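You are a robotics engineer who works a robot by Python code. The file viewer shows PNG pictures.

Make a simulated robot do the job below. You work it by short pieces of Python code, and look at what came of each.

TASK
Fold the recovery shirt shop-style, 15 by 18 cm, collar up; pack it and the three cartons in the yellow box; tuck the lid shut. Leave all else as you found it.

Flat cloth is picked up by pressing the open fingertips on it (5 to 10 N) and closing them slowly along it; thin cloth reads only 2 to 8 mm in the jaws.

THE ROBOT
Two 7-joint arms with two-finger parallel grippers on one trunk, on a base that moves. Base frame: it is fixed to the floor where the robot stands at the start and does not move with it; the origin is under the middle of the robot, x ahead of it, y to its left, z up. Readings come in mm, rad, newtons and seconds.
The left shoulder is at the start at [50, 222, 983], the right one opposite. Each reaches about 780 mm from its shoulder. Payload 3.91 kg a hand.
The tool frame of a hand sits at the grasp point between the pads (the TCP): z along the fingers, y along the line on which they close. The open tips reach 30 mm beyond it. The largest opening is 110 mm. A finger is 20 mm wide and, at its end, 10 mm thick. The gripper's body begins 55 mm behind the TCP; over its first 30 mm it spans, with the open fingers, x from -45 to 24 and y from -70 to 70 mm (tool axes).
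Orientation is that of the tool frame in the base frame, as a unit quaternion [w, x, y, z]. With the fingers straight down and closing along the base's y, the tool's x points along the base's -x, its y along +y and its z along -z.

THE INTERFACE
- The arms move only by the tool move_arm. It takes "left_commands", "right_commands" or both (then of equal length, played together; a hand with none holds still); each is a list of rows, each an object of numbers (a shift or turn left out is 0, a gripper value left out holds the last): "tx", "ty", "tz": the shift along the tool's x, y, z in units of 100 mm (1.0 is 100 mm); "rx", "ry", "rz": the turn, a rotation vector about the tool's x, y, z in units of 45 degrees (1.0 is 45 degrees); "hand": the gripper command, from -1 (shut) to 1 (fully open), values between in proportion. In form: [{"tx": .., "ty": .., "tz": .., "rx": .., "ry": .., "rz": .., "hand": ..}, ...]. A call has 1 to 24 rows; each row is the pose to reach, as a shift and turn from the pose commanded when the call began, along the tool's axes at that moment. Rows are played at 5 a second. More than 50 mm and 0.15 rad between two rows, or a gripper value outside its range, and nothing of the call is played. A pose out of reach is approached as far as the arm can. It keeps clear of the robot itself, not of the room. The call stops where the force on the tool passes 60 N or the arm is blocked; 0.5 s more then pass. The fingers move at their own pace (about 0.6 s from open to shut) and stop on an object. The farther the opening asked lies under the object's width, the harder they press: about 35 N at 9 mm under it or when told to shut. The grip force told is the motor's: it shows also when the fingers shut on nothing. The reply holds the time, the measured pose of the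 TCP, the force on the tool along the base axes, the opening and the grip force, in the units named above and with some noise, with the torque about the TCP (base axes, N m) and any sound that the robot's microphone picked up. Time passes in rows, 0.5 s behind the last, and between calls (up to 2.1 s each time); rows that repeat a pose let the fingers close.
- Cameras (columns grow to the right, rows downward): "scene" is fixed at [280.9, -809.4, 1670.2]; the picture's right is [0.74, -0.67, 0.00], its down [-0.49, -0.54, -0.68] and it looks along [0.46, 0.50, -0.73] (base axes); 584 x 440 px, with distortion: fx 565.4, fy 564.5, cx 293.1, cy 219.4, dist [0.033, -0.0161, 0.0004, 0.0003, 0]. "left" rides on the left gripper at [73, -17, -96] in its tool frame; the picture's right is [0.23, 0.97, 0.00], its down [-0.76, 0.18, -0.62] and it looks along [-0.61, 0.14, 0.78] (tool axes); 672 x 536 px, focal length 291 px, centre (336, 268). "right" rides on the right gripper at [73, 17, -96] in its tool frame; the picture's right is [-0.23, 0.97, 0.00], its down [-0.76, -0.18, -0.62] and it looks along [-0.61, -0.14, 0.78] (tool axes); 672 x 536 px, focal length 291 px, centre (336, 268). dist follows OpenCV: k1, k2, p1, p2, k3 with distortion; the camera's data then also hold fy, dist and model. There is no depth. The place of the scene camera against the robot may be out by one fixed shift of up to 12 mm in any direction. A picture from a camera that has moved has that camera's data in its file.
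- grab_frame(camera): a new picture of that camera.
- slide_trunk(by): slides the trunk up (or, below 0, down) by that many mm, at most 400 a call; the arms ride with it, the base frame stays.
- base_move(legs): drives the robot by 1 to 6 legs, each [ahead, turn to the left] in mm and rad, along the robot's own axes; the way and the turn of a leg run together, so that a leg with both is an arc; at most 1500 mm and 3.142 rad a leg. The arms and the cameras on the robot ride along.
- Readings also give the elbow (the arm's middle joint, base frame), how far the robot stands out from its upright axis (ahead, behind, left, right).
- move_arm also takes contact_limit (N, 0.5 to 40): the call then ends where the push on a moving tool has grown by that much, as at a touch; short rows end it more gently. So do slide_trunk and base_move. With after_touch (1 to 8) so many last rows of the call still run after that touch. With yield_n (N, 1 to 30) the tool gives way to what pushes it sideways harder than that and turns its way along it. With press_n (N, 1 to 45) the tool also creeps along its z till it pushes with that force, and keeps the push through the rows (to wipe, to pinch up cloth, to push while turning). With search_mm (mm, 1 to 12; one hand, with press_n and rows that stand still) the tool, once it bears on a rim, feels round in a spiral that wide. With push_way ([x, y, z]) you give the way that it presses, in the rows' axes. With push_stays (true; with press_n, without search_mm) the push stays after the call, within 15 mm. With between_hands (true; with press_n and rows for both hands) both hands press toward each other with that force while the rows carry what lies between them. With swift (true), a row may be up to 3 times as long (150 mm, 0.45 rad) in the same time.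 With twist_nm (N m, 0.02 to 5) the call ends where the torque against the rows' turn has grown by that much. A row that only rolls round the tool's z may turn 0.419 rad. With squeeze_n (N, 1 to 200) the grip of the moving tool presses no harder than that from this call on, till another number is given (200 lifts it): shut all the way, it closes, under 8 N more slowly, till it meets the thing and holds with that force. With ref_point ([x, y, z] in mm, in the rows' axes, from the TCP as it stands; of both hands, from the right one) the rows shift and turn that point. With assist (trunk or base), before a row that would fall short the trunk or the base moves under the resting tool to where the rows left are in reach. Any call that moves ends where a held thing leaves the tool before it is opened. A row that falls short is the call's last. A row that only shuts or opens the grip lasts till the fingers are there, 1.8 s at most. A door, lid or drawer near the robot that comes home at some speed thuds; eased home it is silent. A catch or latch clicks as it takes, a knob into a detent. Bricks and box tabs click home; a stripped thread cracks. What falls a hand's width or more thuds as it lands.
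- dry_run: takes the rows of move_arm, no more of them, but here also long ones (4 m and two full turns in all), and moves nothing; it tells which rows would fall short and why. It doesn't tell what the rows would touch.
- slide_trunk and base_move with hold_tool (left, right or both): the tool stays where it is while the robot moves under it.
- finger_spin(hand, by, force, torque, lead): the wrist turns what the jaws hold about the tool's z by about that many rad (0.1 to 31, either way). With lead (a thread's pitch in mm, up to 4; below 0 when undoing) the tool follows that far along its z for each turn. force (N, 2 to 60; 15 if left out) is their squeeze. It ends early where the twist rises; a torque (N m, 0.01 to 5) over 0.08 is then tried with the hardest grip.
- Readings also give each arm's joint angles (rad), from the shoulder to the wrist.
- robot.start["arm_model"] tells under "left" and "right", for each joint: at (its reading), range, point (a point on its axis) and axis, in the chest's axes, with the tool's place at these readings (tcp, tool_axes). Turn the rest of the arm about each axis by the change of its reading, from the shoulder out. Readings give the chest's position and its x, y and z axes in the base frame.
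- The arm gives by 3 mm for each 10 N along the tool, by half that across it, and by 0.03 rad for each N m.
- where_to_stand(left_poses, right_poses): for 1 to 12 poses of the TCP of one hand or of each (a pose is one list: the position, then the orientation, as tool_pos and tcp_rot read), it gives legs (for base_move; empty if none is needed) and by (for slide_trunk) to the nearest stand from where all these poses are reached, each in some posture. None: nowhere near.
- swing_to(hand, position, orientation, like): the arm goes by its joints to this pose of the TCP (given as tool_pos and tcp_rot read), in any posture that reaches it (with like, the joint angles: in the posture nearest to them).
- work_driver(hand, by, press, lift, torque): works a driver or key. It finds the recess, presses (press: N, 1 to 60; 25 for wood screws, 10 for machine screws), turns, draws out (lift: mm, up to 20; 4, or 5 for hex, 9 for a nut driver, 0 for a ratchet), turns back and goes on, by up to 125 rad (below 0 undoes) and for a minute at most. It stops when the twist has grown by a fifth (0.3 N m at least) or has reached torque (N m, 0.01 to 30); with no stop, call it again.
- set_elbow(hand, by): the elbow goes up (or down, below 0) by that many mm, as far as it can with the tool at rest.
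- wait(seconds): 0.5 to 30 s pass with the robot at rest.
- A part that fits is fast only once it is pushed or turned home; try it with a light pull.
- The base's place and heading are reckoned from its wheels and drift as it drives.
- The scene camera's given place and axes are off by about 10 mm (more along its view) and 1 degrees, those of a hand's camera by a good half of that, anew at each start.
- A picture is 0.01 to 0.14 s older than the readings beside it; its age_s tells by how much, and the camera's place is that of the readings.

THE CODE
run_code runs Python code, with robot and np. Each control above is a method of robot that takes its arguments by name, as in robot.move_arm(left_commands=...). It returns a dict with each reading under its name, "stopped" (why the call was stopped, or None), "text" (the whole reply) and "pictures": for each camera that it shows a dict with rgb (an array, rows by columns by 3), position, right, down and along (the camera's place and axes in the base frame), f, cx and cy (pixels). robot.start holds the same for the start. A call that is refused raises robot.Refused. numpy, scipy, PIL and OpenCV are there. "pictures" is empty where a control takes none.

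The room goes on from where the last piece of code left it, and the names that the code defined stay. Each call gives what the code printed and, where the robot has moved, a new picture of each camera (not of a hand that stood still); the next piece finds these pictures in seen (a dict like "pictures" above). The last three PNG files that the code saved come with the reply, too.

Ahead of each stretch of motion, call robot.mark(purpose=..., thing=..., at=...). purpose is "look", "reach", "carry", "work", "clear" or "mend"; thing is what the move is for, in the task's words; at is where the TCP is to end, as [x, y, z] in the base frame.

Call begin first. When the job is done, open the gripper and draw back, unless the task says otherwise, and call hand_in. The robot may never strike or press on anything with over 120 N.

Request:
begin()

```text
The code runs in /workdir/runs/start0.
t: 0.0
left_tool_pos: [383.3, 128.4, 1046.9]
left_tcp_rot: [0.0, -0.001, 1.0, 0.0]
left_contact_force: [-1.2, -0.4, -0.2]
left_moment: [-0.01, -0.01, 0.03]
left_opening: 109.7
left_grip_force: 0.1
left_joint angles: [2.044, 0.565, -1.325, 1.639, -1.096, 2.011, -1.906]
left_elbow: [281.5, 366.7, 1106.2]
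right_tool_pos: [353.3, -192.2, 1007.4]
right_tcp_rot: [0.0, 0.0, 1.0, 0.001]
right_contact_force: [-0.7, -0.4, 0.6]
right_moment: [0.01, -0.02, 0.01]
right_opening: 109.8
right_grip_force: 0.0
right_joint angles: [1.941, 0.824, -1.267, 1.899, -1.107, 2.011, -1.922]
right_elbow: [247.2, -426.1, 1068.4]
trunk travel left (down, up): [-225.0, 257.0]
robot x, y, heading: [1.0, 3.3, -0.001]
stands out: [428.0, 293.0, 432.0, 495.0]
chest position: [-0.0, -0.6, 983.2]
chest axes: [[1.0, 0.0, 0.0], [0.0, 1.0, 0.0], [0.0, 0.0, 1.0]]
at 0 s; pictures: scene, right, left
```

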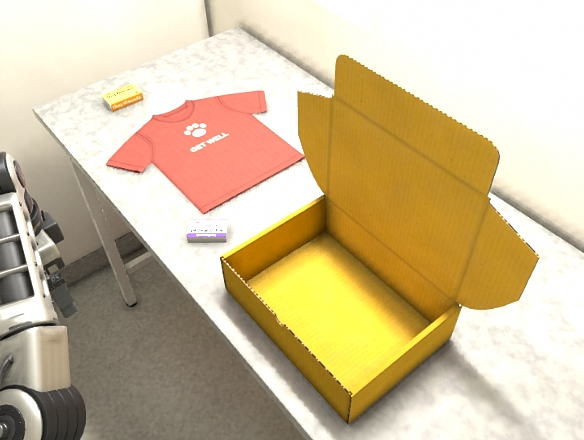

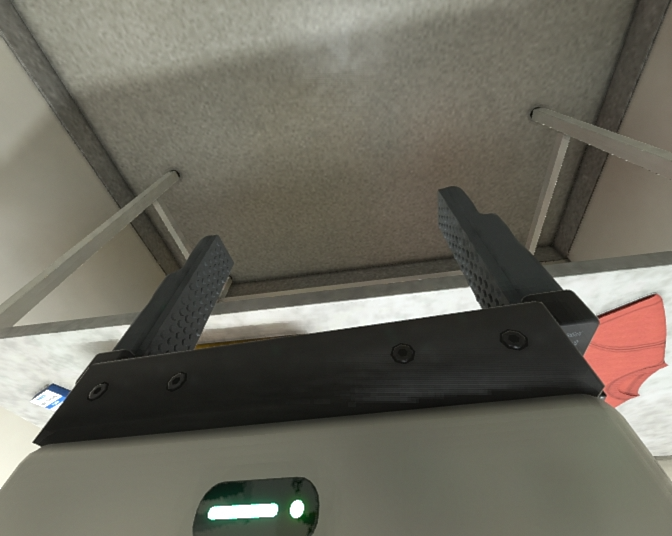

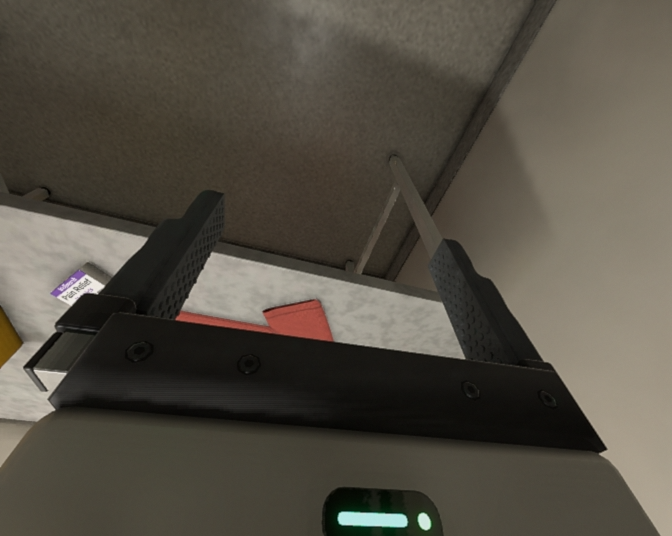

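```python
import numpy as np, cv2
from PIL import Image
s=robot.start
print(s.keys())
for k,v in s.items():
    if k not in('pictures','text'): print(k,v)
for c,p in s['pictures'].items():
    print(c,{k:(v if k!='rgb' else v.shape) for k,v in p.items()})
im=s['pictures']['scene']['rgb']
Image.fromarray(im).resize((584*3,440*3),Image.LANCZOS).save('scene0.png')
```

```text
dict_keys(['stopped', 'text', 't', 'left_tool_pos', 'left_tcp_rot', 'left_contact_force', 'left_moment', 'left_opening', 'left_grip_force', 'left_joint angles', 'left_elbow', 'right_tool_pos', 'right_tcp_rot', 'right_contact_force', 'right_moment', 'right_opening', 'right_grip_force', 'right_joint angles', 'right_elbow', 'trunk travel left (down, up)', 'robot x, y, heading', 'stands out', 'chest position', 'chest axes', 'pictures', 'arm_model'])
stopped None
t 0.0
left_tool_pos [383.3, 128.4, 1046.9]
left_tcp_rot [0.0, -0.001, 1.0, 0.0]
left_contact_force [-1.2, -0.4, -0.2]
left_moment [-0.01, -0.01, 0.03]
left_opening 109.7
left_grip_force 0.1
left_joint angles [2.044, 0.565, -1.325, 1.639, -1.096, 2.011, -1.906]
left_elbow [281.5, 366.7, 1106.2]
right_tool_pos [353.3, -192.2, 1007.4]
right_tcp_rot [0.0, 0.0, 1.0, 0.001]
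right_contact_force [-0.7, -0.4, 0.6]
right_moment [0.01, -0.02, 0.01]
right_opening 109.8
right_grip_force 0.0
right_joint angles [1.941, 0.824, -1.267, 1.899, -1.107, 2.011, -1.922]
right_elbow [247.2, -426.1, 1068.4]
trunk travel left (down, up) [-225.0, 257.0]
robot x, y, heading [1.0, 3.3, -0.001]
stands out [428.0, 293.0, 432.0, 495.0]
chest position [-0.0, -0.6, 983.2]
chest axes [[1.0, 0.0, 0.0], [0.0, 1.0, 0.0], [0.0, 0.0, 1.0]]
arm_model {'left': {'at': [2.04326, 0.56461, -1.32523, 1.63904, -1.09589, 2.00992, -1.90677], 'range': [[-1.15192, 2.96706], [-0.40143, 2.56563], [-2.56563, 2.56563], [0.03491, 2.51327], [-2.86234, 2.86234], [-2.00713, 2.00713], [-3.00197, 3.00197]], 'point': [[50.0, 157.8, 0.0], [50.0, 222.2, 0.0], [117.2, 270.0, 34.3], [280.9, 365.1, 123.4], [324.0, 296.0, 170.9], [382.7, 128.7, 254.2], [382.7, 128.7, 199.2]], 'axis': [[0.0, -1.0, 0.0], [-0.455, 0.0, 0.8905], [-0.7523, -0.5351, -0.3844], [0.5572, -0.2054, -0.8046], [-0.2995, 0.854, -0.4254], [0.9436, 0.3312, 0.0005], [-0.0006, 0.0001, 1.0]], 'slides': [False, False, False, False, False, False, False], 'tcp': [382.8, 128.7, 64.2], 'tool_axes': [[-1.0, -0.0017, -0.0006], [-0.0017, 1.0, -0.0001], [0.0006, -0.0001, -1.0]]}, 'right': {'at': [1.94168, 0.82397, -1.26676, 1.89892, -1.10689, 2.00992, -1.92161], 'range': [[-1.15192, 2.96706], [-0.40143, 2.56563], [-2.56563, 2.56563], [0.03491, 2.51327], [-2.86234, 2.86234], [-2.00713, 2.00713], [-3.00197, 3.00197]], 'point': [[50.0, -157.8, 0.0], [50.0, -222.2, 0.0], [106.5, -287.8, 22.0], [249.3, -427.7, 83.9], [293.5, -359.1, 131.2], [354.4, -192.6, 214.4], [354.4, -192.6, 159.4]], 'axis': [[0.0, -1.0, 0.0], [0.3624, 0.0, -0.932], [0.6331, -0.7339, 0.2462], [-0.5506, -0.2034, 0.8096], [0.311, 0.85, 0.4251], [-0.9391, 0.3435, 0.0002], [-0.0002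, 0.0, -1.0]], 'slides': [False, False, False, False, False, False, False], 'tcp': [354.3, -192.6, 24.4], 'tool_axes': [[-1.0, -0.0001, 0.0002], [-0.0001, 1.0, 0.0], [-0.0002, 0.0, -1.0]]}}
scene {'position': array([ 280.9, -809.4, 1670.2]), 'right': array([ 0.7403, -0.6722,  0.    ]), 'down': array([-0.4923, -0.5422, -0.6809]), 'along': array([ 0.4577,  0.5041, -0.7324]), 'f': 565.4, 'cx': 293.1, 'cy': 219.4, 'fy': 564.5, 'dist': array([ 0.033 , -0.0161,  0.0004,  0.0003,  0.    ]), 'model': 'radial', 'age_s': 0.105, 'rgb': (440, 584, 3)}
right {'position': array([ 281.6, -175.6, 1102.3]), 'right': array([2.282e-01, 9.736e-01, 2.000e-04]), 'down': array([ 0.7624, -0.1788,  0.6219]), 'along': array([ 0.6055, -0.1417, -0.7831]), 'f': 291.0, 'cx': 336.0, 'cy': 268.0, 'age_s': 0.111, 'rgb': (536, 672, 3)}
left {'position': array([ 309.6,  112.1, 1141.9]), 'right': array([-0.2282,  0.9737, -0.0015]), 'down': array([0.7604, 0.1791, 0.6241]), 'along': array([ 0.6079,  0.1413, -0.7813]), 'f': 291.0, 'cx': 336.0, 'cy': 268.0, 'age_s': 0.107, 'rgb': (536, 672, 3)}
at 0 s; pictures: scene0.png
```

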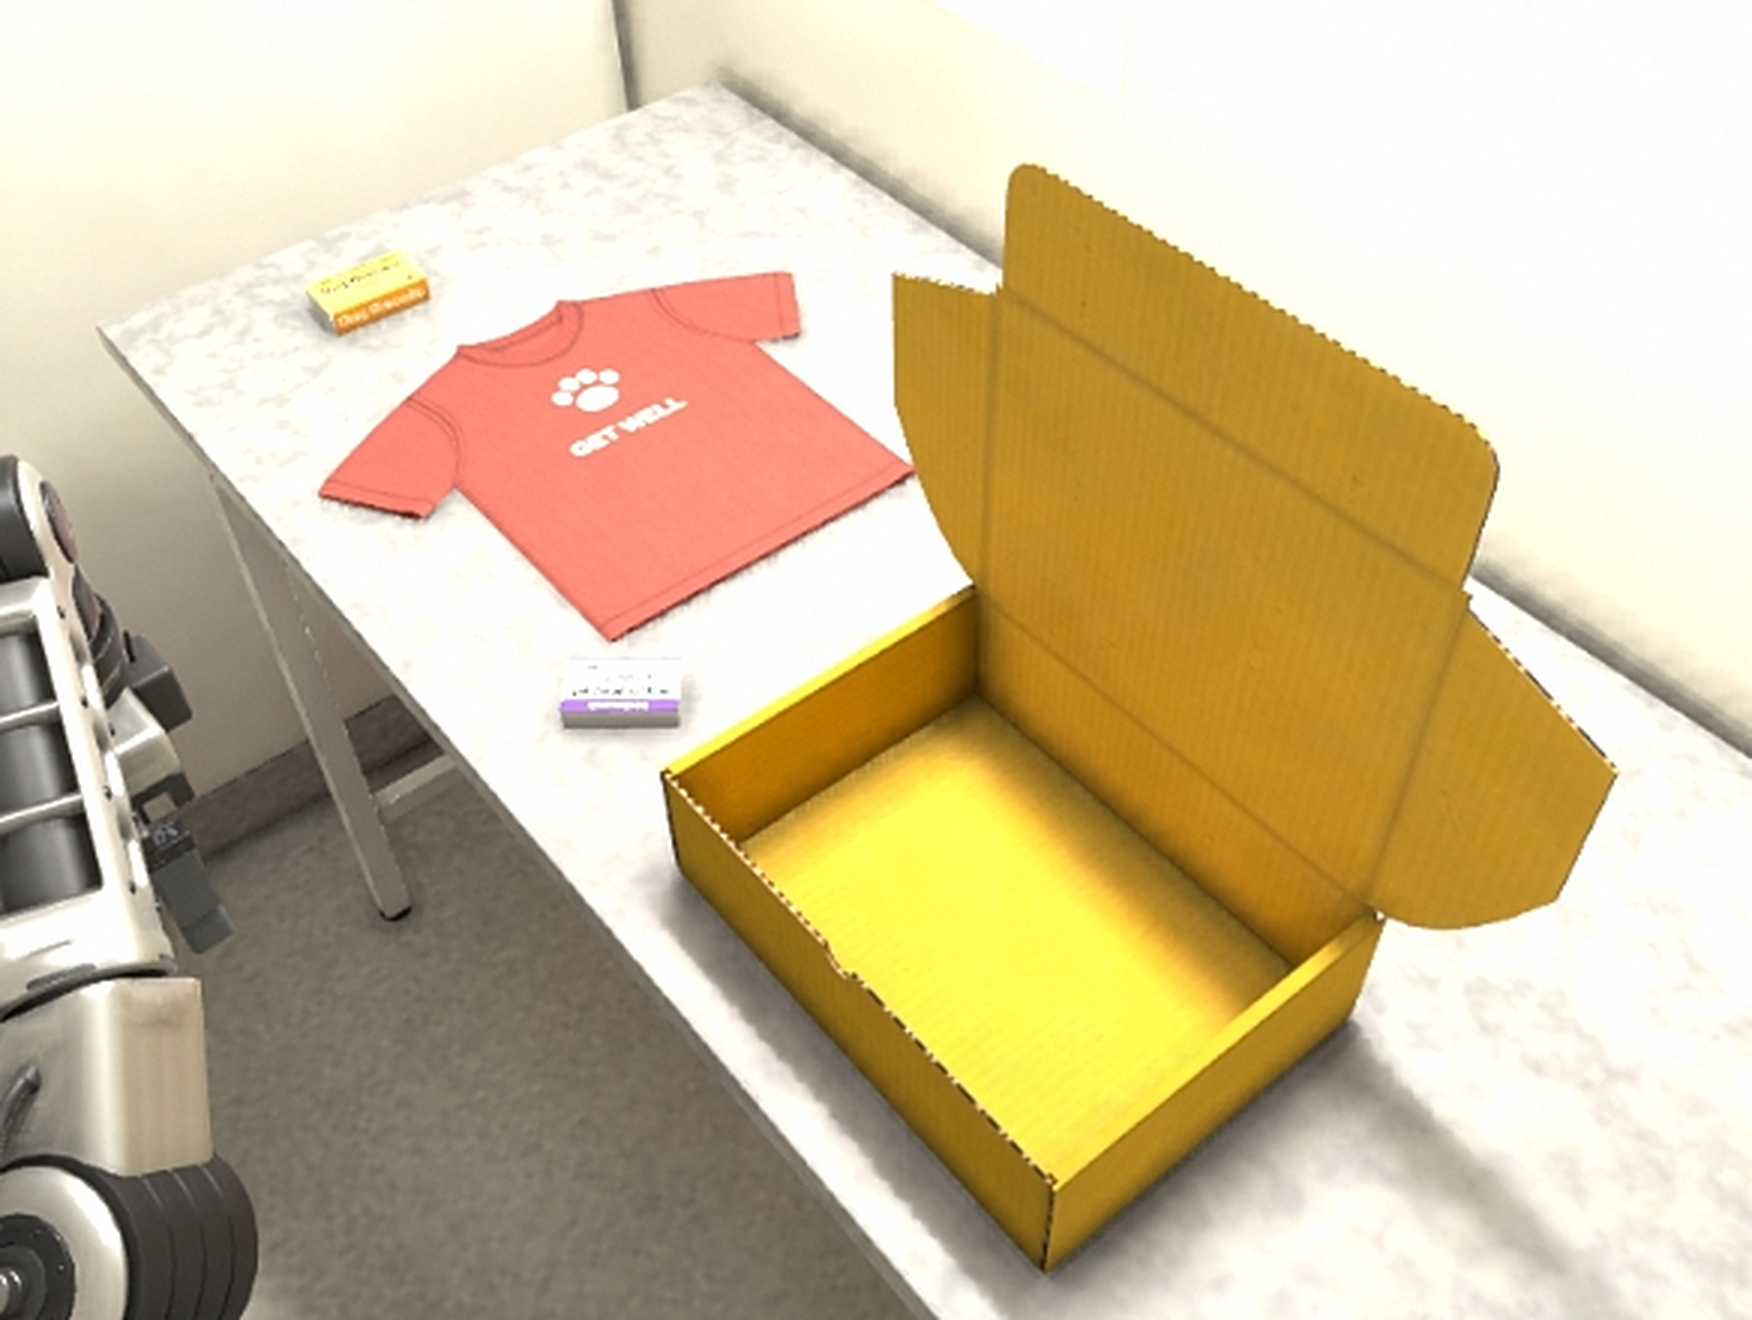

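```python
def ray(p,u,v):
    if 'dist' in p:
        K=np.array([[p['f'],0,p['cx']],[0,p.get('fy',p['f']),p['cy']],[0,0,1]])
        x,y=cv2.undistortPoints(np.array([[[u,v]]],float),K,np.array(p['dist'])).ravel()
    else:
        x,y=(u-p['cx'])/p['f'],(v-p['cy'])/p['f']
    d=np.array(p['right'])*x+np.array(p['down'])*y+np.array(p['along'])
    return np.array(p['position'],float),d/np.linalg.norm(d)
def onz(p,u,v,z):
    o,d=ray(p,u,v); return o+d*(z-o[2])/d[2]
def proj(p,X):
    X=np.atleast_2d(np.array(X,float))-p['position']
    c=np.stack([X@p['right'],X@p['down'],X@p['along']],1)
    if 'dist' in p:
        K=np.array([[p['f'],0,p['cx']],[0,p.get('fy',p['f']),p['cy']],[0,0,1]])
        return cv2.projectPoints(c,np.zeros(3),np.zeros(3),K,np.array(p['dist']))[0].reshape(-1,2)
    return np.stack([c[:,0]/c[:,2]*p['f']+p['cx'],c[:,1]/c[:,2]*p['f']+p['cy']],1)
def tri(*obs):
    A=np.zeros((3,3));b=np.zeros(3);R=[]
    for p,u,v in obs:
        o,d=ray(p,u,v);M=np.eye(3)-np.outer(d,d);A+=M;b+=M@o;R.append((o,M))
    X=np.linalg.solve(A,b)
    return X.round(1),[round(float(np.linalg.norm(M@(X-o))),1) for o,M in R]
def crop(p,x0,y0,x1,y1,k,name,grid=True):
    im=p['rgb'] if isinstance(p,dict) else p
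    a=cv2.resize(im[y0:y1,x0:x1],None,fx=k,fy=k,interpolation=cv2.INTER_CUBIC).copy()
    if grid:
        st=10 if (x1-x0)<130 else (20 if (x1-x0)<330 else 50)
        for x in range((x0//st+1)*st,x1,st):
            X=int((x-x0+.5)*k);cv2.line(a,(X,0),(X,10),(0,0,255),1);cv2.putText(a,str(x),(X-12,22),0,.4,(0,0,255),1)
        for y in range((y0//st+1)*st,y1,st):
            Y=int((y-y0+.5)*k);cv2.line(a,(0,Y),(10,Y),(0,0,255),1);cv2.putText(a,str(y),(12,Y+4),0,.4,(0,0,255),1)
    Image.fromarray(a).save(name)
P0=s['pictures']
crop(P0['left'],0,180,460,440,4,'l0.png')
crop(P0['right'],520,240,672,440,6,'r0.png')
crop(P0['right'],0,300,330,460,5,'r0b.png')
```

```text
at 0 s; pictures: l0.png, r0.png, r0b.png
```

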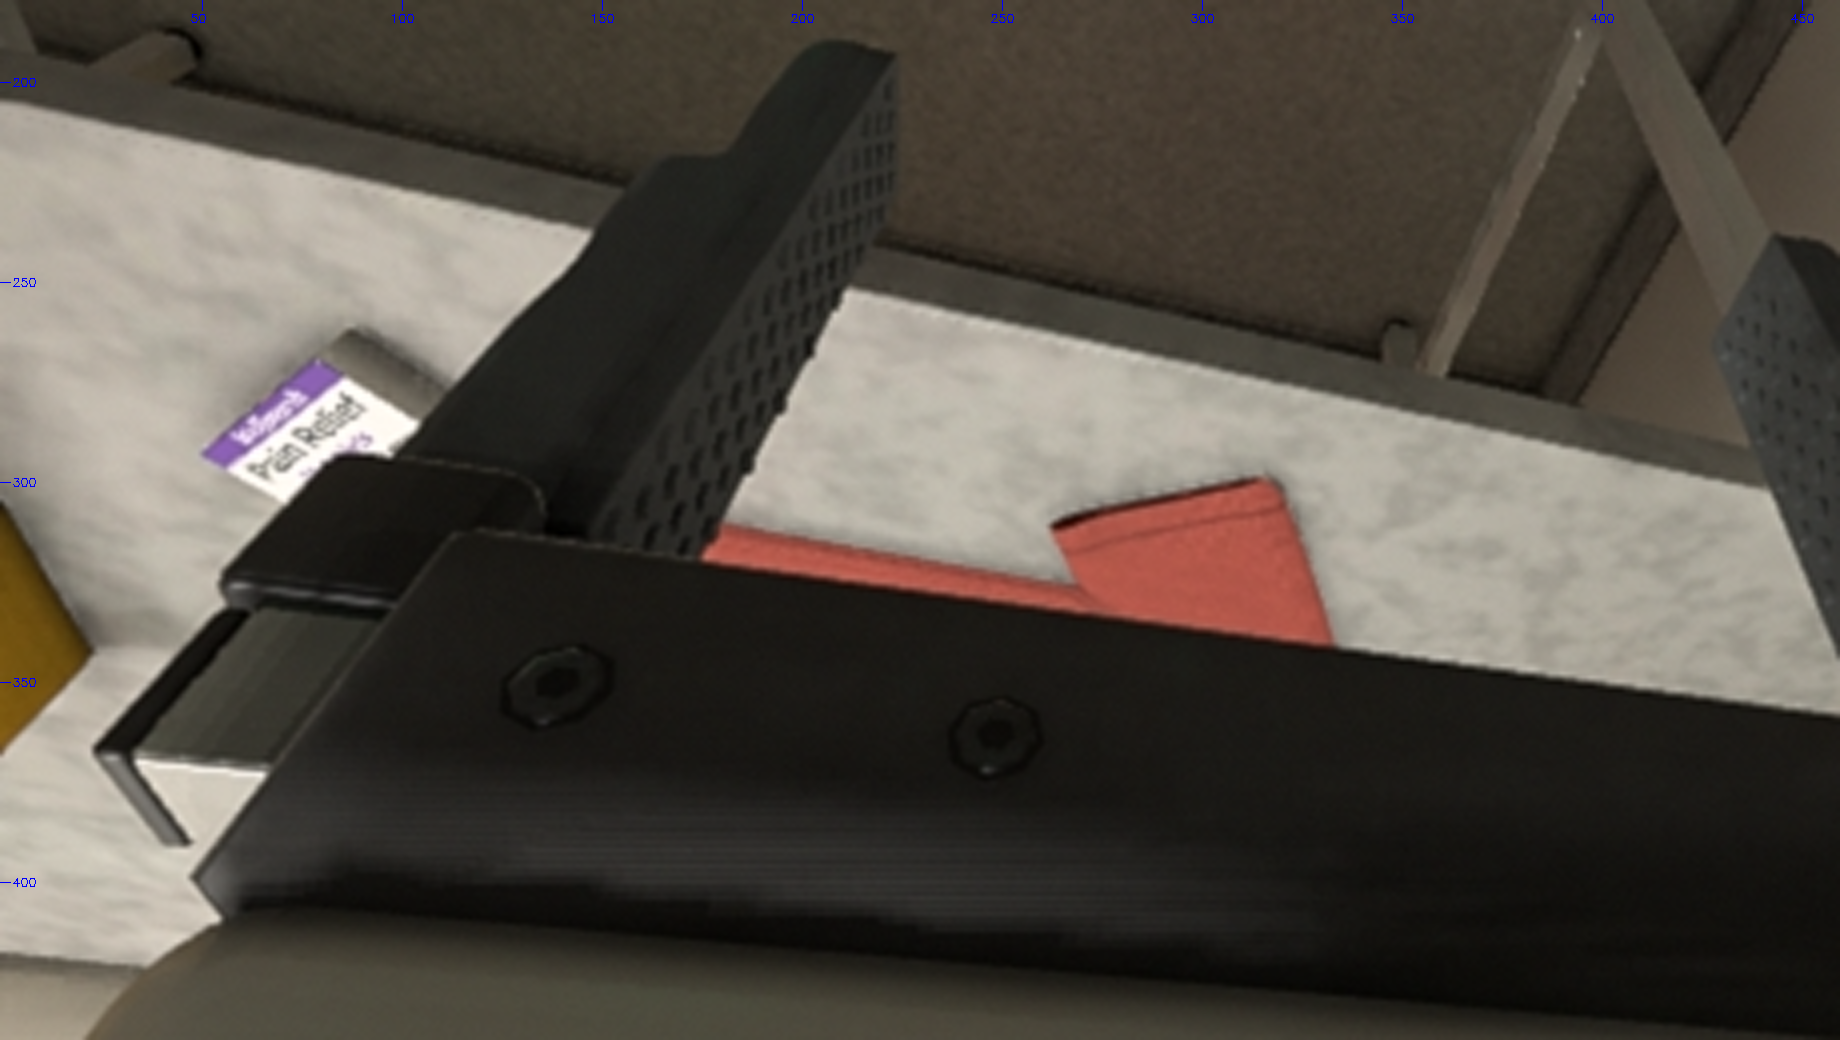

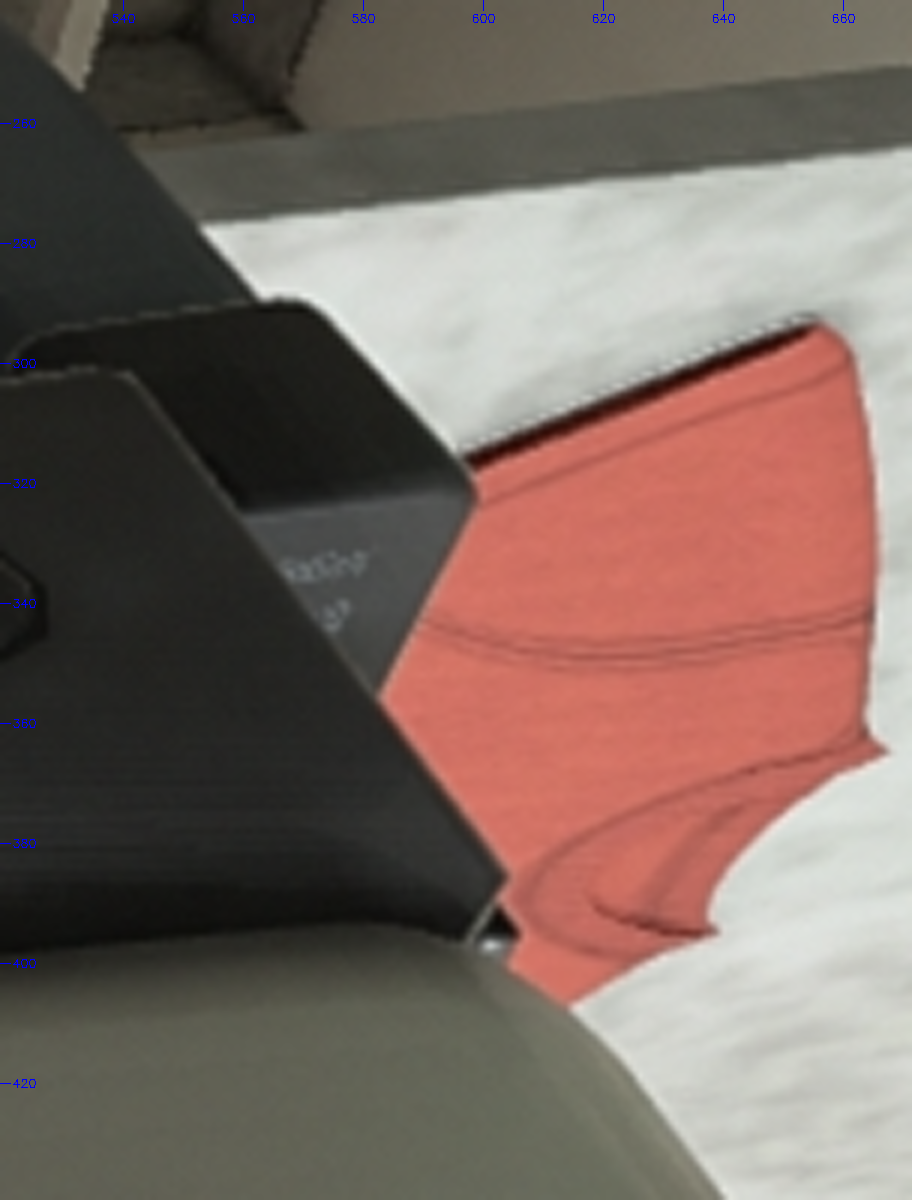

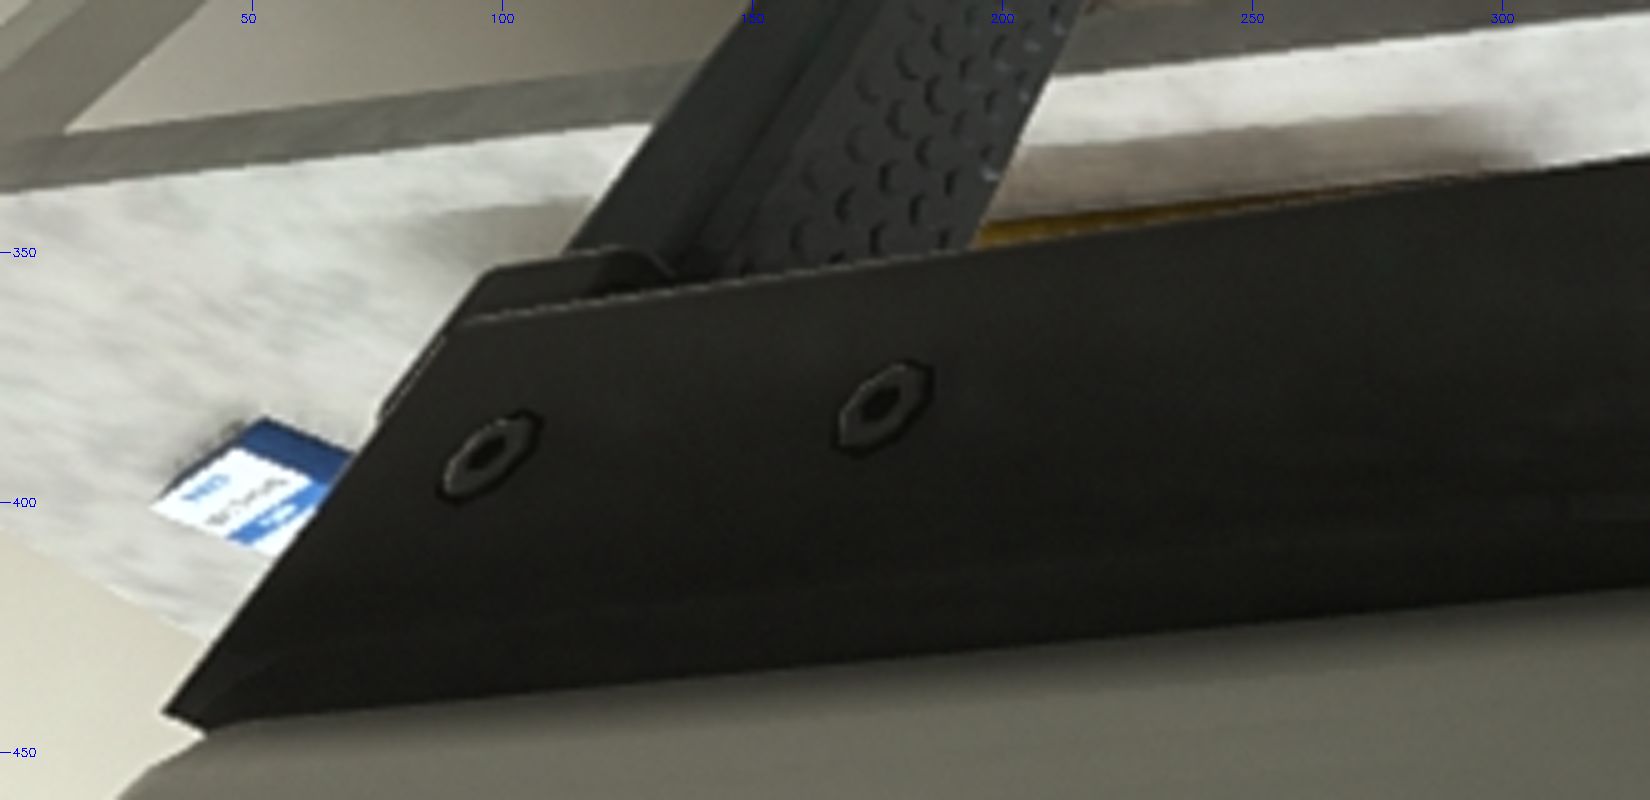

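```python
S,L,R=P0['scene'],P0['left'],P0['right']
def sc(x,y): return (x+.5)/3-.5,(y+.5)/3-.5
print('sleeve top', tri((S,*sc(319,494)),(L,316.5,298.5),(R,655.5,293)))
print('sleeve top', tri((L,316.5,298.5),(R,655.5,293)))
print('sleeve top', tri((S,*sc(319,494)),(L,316.5,298.5)))
print('sleeve bot', tri((S,*sc(425,518)),(L,262,310.5)))
print('collar near', tri((S,*sc(457,346)),(R,667,364)))
print('collar far', tri((S,*sc(560,300)),(R,639,394)))
print('carton', tri((S,*sc(562,700)),(L,79,269)), tri((S,*sc(680,700)),(L,49.5,292.5)))
crop(S,90,70,320,260,8,'a.png')
crop(S,200,180,480,440,6,'b.png')
crop(S,280,40,560,330,5,'c.png')
```

```text
sleeve top (array([605. , 150.6, 844.6]), [3.3, 2.7, 4.4])
sleeve top (array([610.5, 152. , 838.9]), [2.4, 2.4])
sleeve top (array([602.8, 152.2, 845.7]), [1.8, 1.8])
sleeve bot (array([645.6,  78.2, 845.9]), [1.8, 1.8])
collar near (array([771.1, 224.9, 851.7]), [3.9, 3.9])
collar far (array([869.5, 225.8, 847.9]), [4.3, 4.3])
carton (array([ 607.6, -147. ,  862.3]), [4.5, 4.5]) (array([ 662.1, -198.1,  862.4]), [5.4, 5.4])
at 0 s; pictures: a.png, b.png, c.png
```

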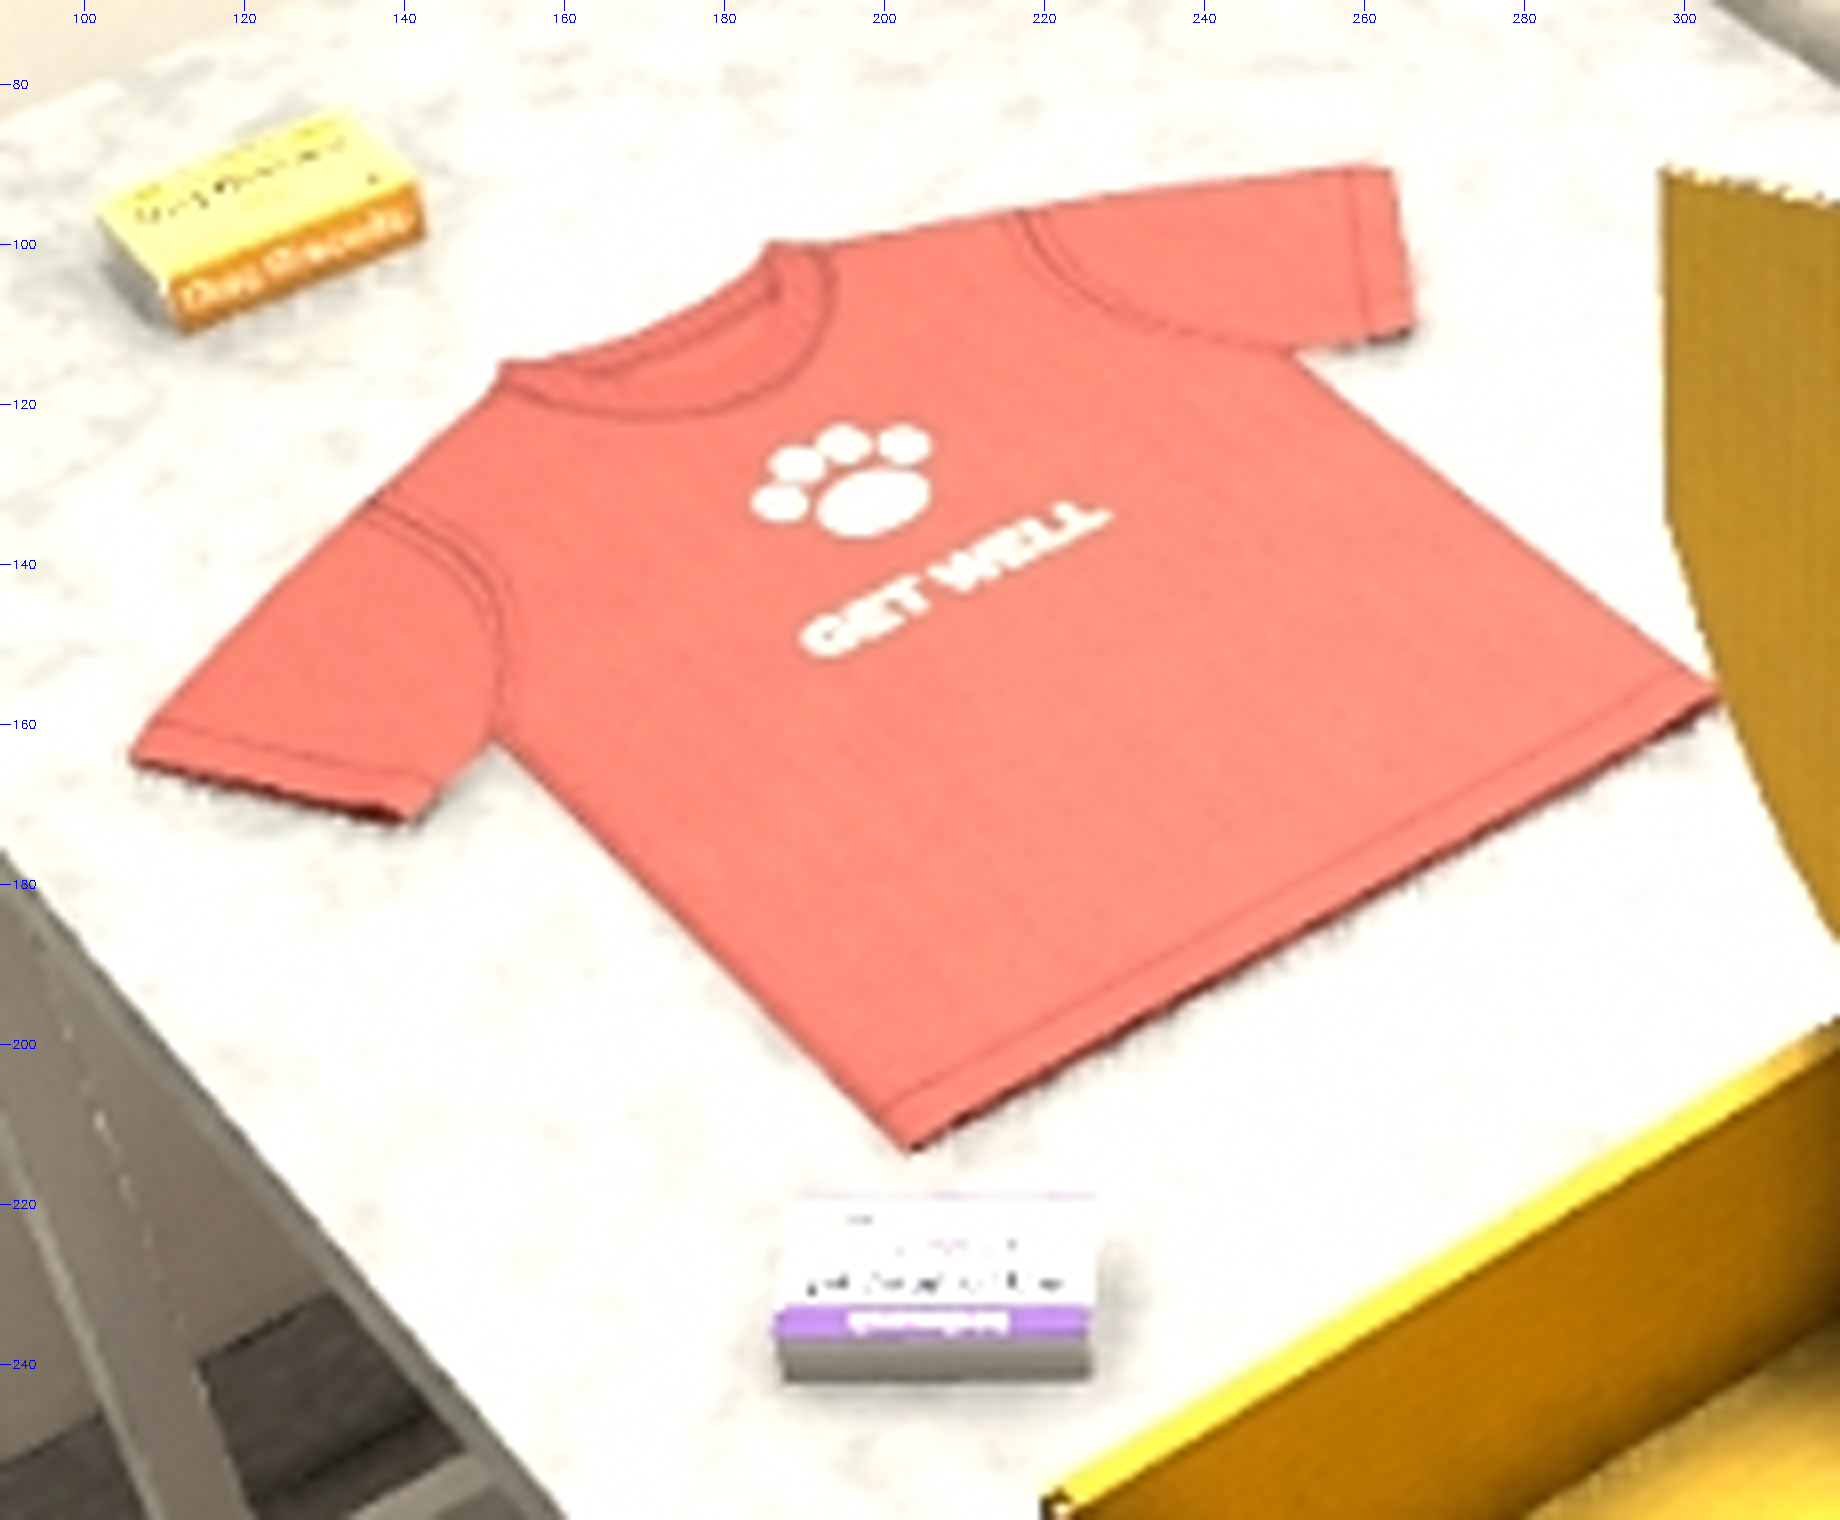

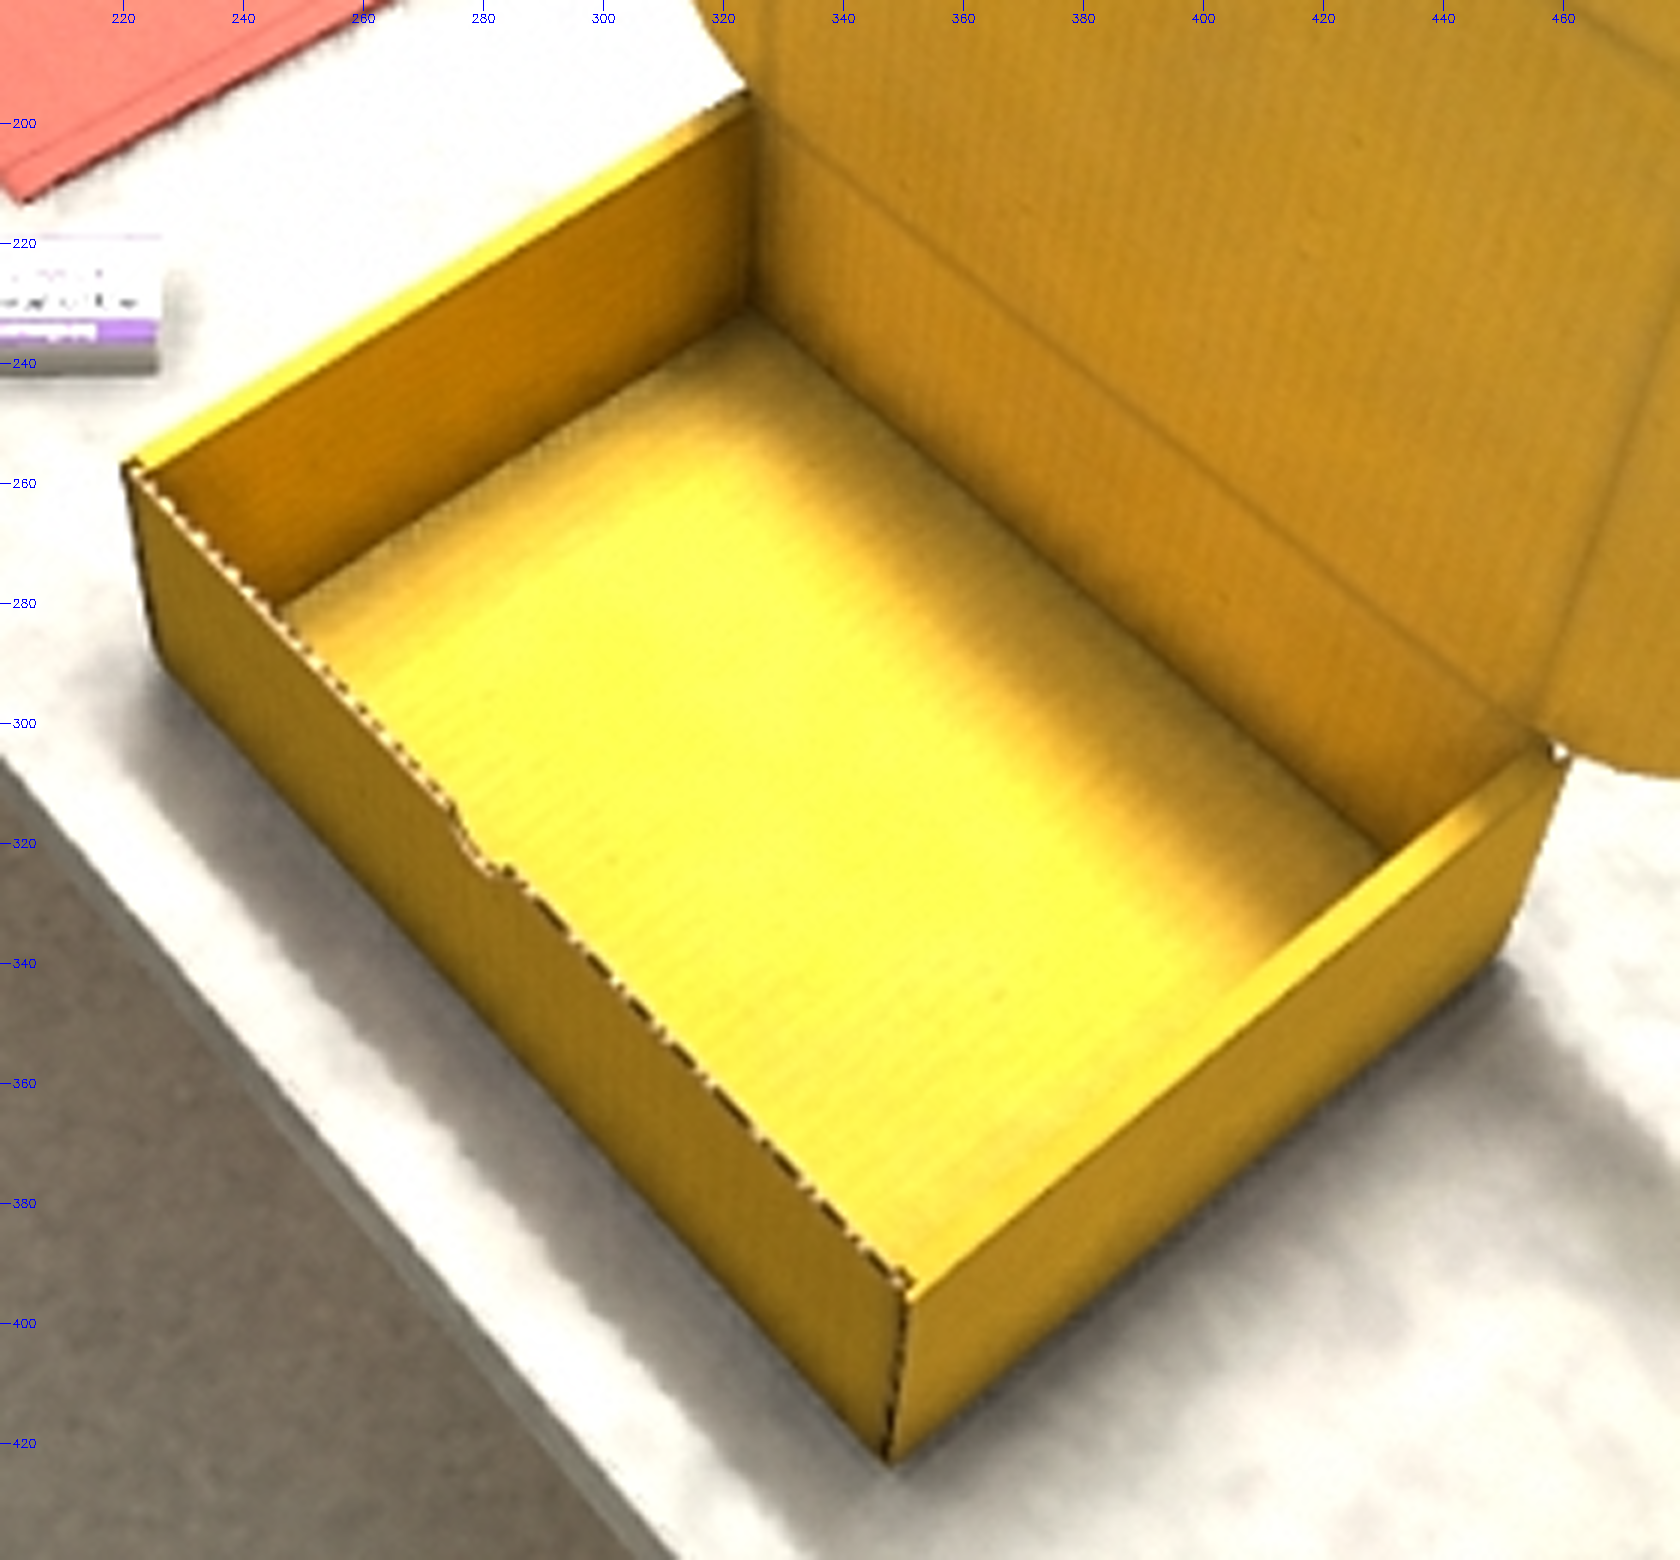

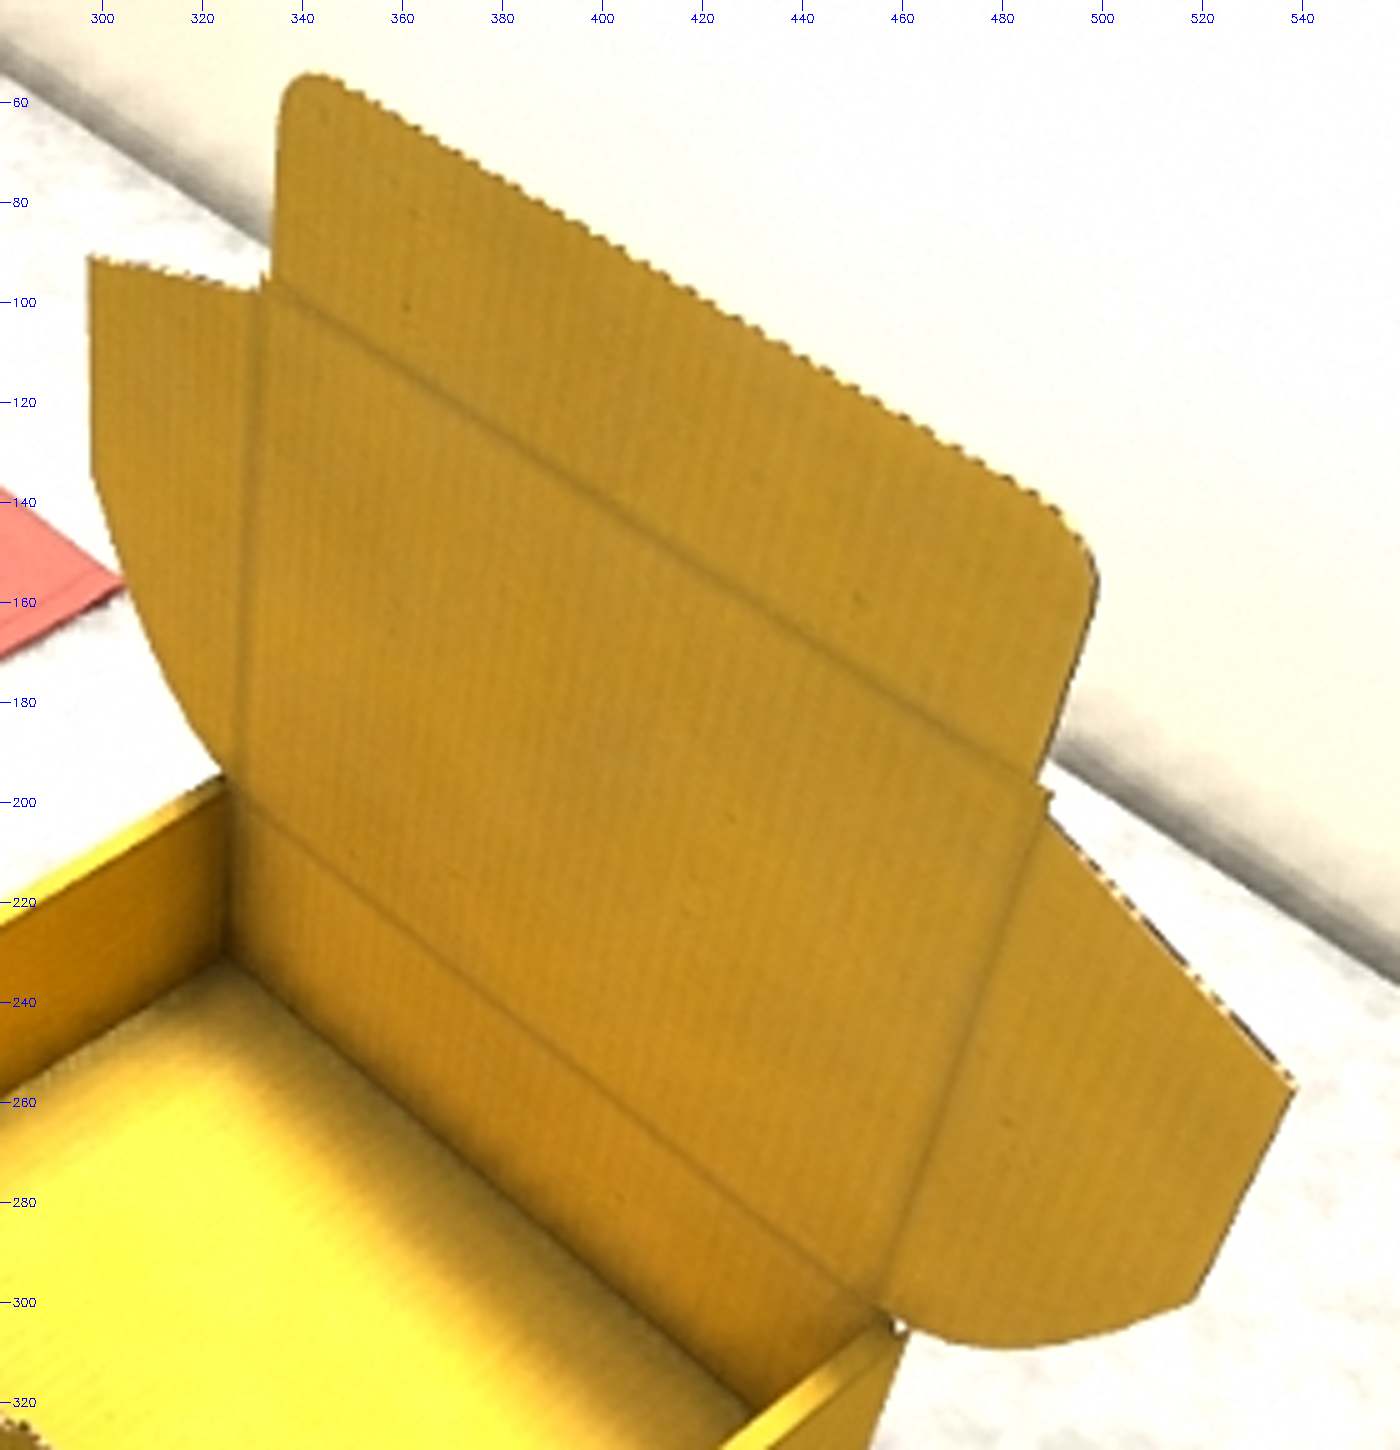

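```python
ZT=841
def a8(x,y): return 90+(x+.5)/8-.5,70+(y+.5)/8-.5
def b6(x,y): return 200+(x+.5)/6-.5,180+(y+.5)/6-.5
def c5(x,y): return 280+(x+.5)/5-.5,40+(y+.5)/5-.5
pts={'slv near top':(130,762),'slv near bot':(408,820),'armpit near':(495,738),'hem near':(910,1148),'hem far':(1722,692),'armpit far':(1292,352),'slv far bot':(1415,330),'slv far top':(1390,166),'sh far':(1020,210),'collar far':(768,242),'collar near':(503,362),'sh near':(372,500),'neck front':(740,400),'neck back':(655,328)}
for k,v in pts.items(): print(k,onz(S,*a8(*v),ZT+4).round(0))
print('table')
for v in [(97,326),(712,80),(930,1318),(1750,755),(1000,272),(450,740)]: print(onz(S,*sc(*v),ZT).round(0))
print('box bottom')
for v in [(160,662),(890,1465),(1500,960),(750,305)]: print(onz(S,*b6(*v),ZT).round(0))
for h in (70,75,80):
  print('box top',h)
  for v in [(124,465),(908,1298),(1572,755),(745,90),(150,472),(912,1280)]: print(onz(S,*b6(*v),ZT+h).round(0))
print('purple')
for v in [(778,1340),(1092,1336),(1098,1195),(790,1195)]: print(onz(S,*a8(*v),ZT+20).round(0))
for v in [(783,1382),(1090,1380)]: print(onz(S,*a8(*v),ZT).round(0))
print('orange')
for v in [(97,208),(168,278),(418,180),(338,112)]: print(onz(S,*a8(*v),ZT+25).round(0))
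for v in [(185,335),(427,235)]: print(onz(S,*a8(*v),ZT).round(0))
print('blue')
def r5(x,y): return (x+.5)/5-.5,300+(y+.5)/5-.5
for v in [(150,510),(237,447),(330,485),(275,557)]: print(onz(R,*r5(*v),ZT+25).round(0))
print(onz(R,*r5(265,417),ZT))
```

```text
slv near top [604. 154. 845.]
slv near bot [647.  83. 845.]
armpit near [683.  96. 845.]
hem near [ 675. -107.  845.]
hem far [ 945. -116.  845.]
armpit far [956.  85. 845.]
slv far bot [991.  68. 845.]
slv far top [1041.  139.  845.]
sh far [940. 199. 845.]
collar far [872. 237. 845.]
collar near [777. 240. 845.]
sh near [713. 209. 845.]
neck front [819. 177. 845.]
neck back [821. 223. 845.]
table
[577. 462. 841.]
[1196.  443.  841.]
[ 521. -581.  841.]
[1149. -668.  841.]
[1175.   25.  841.]
[ 549. -106.  841.]
box bottom
[ 594. -286.  841.]
[ 579. -603.  841.]
[ 808. -617.  841.]
[ 825. -302.  841.]
box top 70
[ 603. -268.  911.]
[ 586. -595.  911.]
[ 828. -607.  911.]
[ 842. -278.  911.]
[ 606. -275.  911.]
[ 590. -593.  911.]
box top 75
[ 600. -272.  916.]
[ 584. -596.  916.]
[ 825. -609.  916.]
[ 839. -282.  916.]
[ 604. -279.  916.]
[ 588. -594.  916.]
box top 80
[ 598. -275.  921.]
[ 582. -598.  921.]
[ 821. -610.  921.]
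[ 835. -285.  921.]
[ 602. -282.  921.]
[ 586. -595.  921.]
purple
[ 607. -151.  861.]
[ 662. -200.  861.]
[ 691. -164.  861.]
[ 636. -114.  861.]
[ 608. -146.  841.]
[ 663. -196.  841.]
orange
[716. 361. 866.]
[714. 315. 866.]
[796. 309. 866.]
[797. 356. 866.]
[716. 320. 841.]
[798. 316. 841.]
blue
[ 621. -768.  866.]
[ 595. -708.  866.]
[ 621. -699.  866.]
[ 657. -755.  866.]
[ 614.37121871 -739.75263943  841.        ]
at 0 s; pictures: none, as the robot has not moved
```

```python
D=[0,0,1,0]
for x in (700,800,880,940,1000,1040,1100):
    try:
        r=robot.where_to_stand(left_poses=[[x,150,872]+D],right_poses=[[x,-100,872]+D])
        print(x,r['text'])
    except Exception as e: print(x,e)
def topview(p,z,x0,x1,y0,y1,k,name=None,grid=50):
    # picture: up=+x, left=+y
    xs=np.arange(x1,x0,-1/k);ys=np.arange(y1,y0,-1/k)
    X,Y=np.meshgrid(xs,ys,indexing='ij')
    W=np.stack([X.ravel(),Y.ravel(),np.full(X.size,float(z))],1)-p['position']
    c=np.stack([W@p['right'],W@p['down'],W@p['along']],1)
    x=c[:,0]/c[:,2];y=c[:,1]/c[:,2]
    if 'dist' in p:
        k1,k2,p1,p2,k3=p['dist'];r2=x*x+y*y;f=1+k1*r2+k2*r2*r2
        x,y=x*f+2*p1*x*y+p2*(r2+2*x*x),y*f+p1*(r2+2*y*y)+2*p2*x*y
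    u=(x*p['f']+p['cx']);v=(y*p.get('fy',p['f'])+p['cy']);u[c[:,2]<=0]=-10
    a=cv2.remap(p['rgb'],u.reshape(X.shape).astype('f4'),v.reshape(X.shape).astype('f4'),cv2.INTER_CUBIC)
    if grid:
        b=a.copy()
        for gx in range(int(np.ceil(x0/grid))*grid,int(x1),grid):
            r=int((x1-gx)*k);cv2.line(b,(0,r),(b.shape[1],r),(0,0,255),1);cv2.putText(a,str(gx),(2,r-2),0,.45,(0,0,255),1);cv2.putText(b,str(gx),(2,r-2),0,.45,(0,0,255),1)
        for gy in range(int(np.ceil(y0/grid))*grid,int(y1),grid):
            cc=int((y1-gy)*k);cv2.line(b,(cc,0),(cc,b.shape[0]),(0,0,255),1);cv2.putText(a,str(gy),(cc+2,12),0,.45,(0,0,255),1);cv2.putText(b,str(gy),(cc+2,12),0,.45,(0,0,255),1)
        a=cv2.addWeighted(a,.7,b,.3,0)
    if name: Image.fromarray(a).save(name)
    return a
_=topview(S,ZT+3,480,1220,-700,500,1.5,'top.png')
```

```text
700 legs: [[225.0, 0.0]]
by: 0.0
800 legs: [[300.0, 0.0]]
by: 0.0
880 legs: [[375.0, 0.0]]
by: 100.0
940 legs: [[375.0, 0.0]]
by: 100.0
1000 legs: None
by: None
1040 legs: None
by: None
1100 legs: None
by: None
at 0 s; pictures: scene, top.png
```

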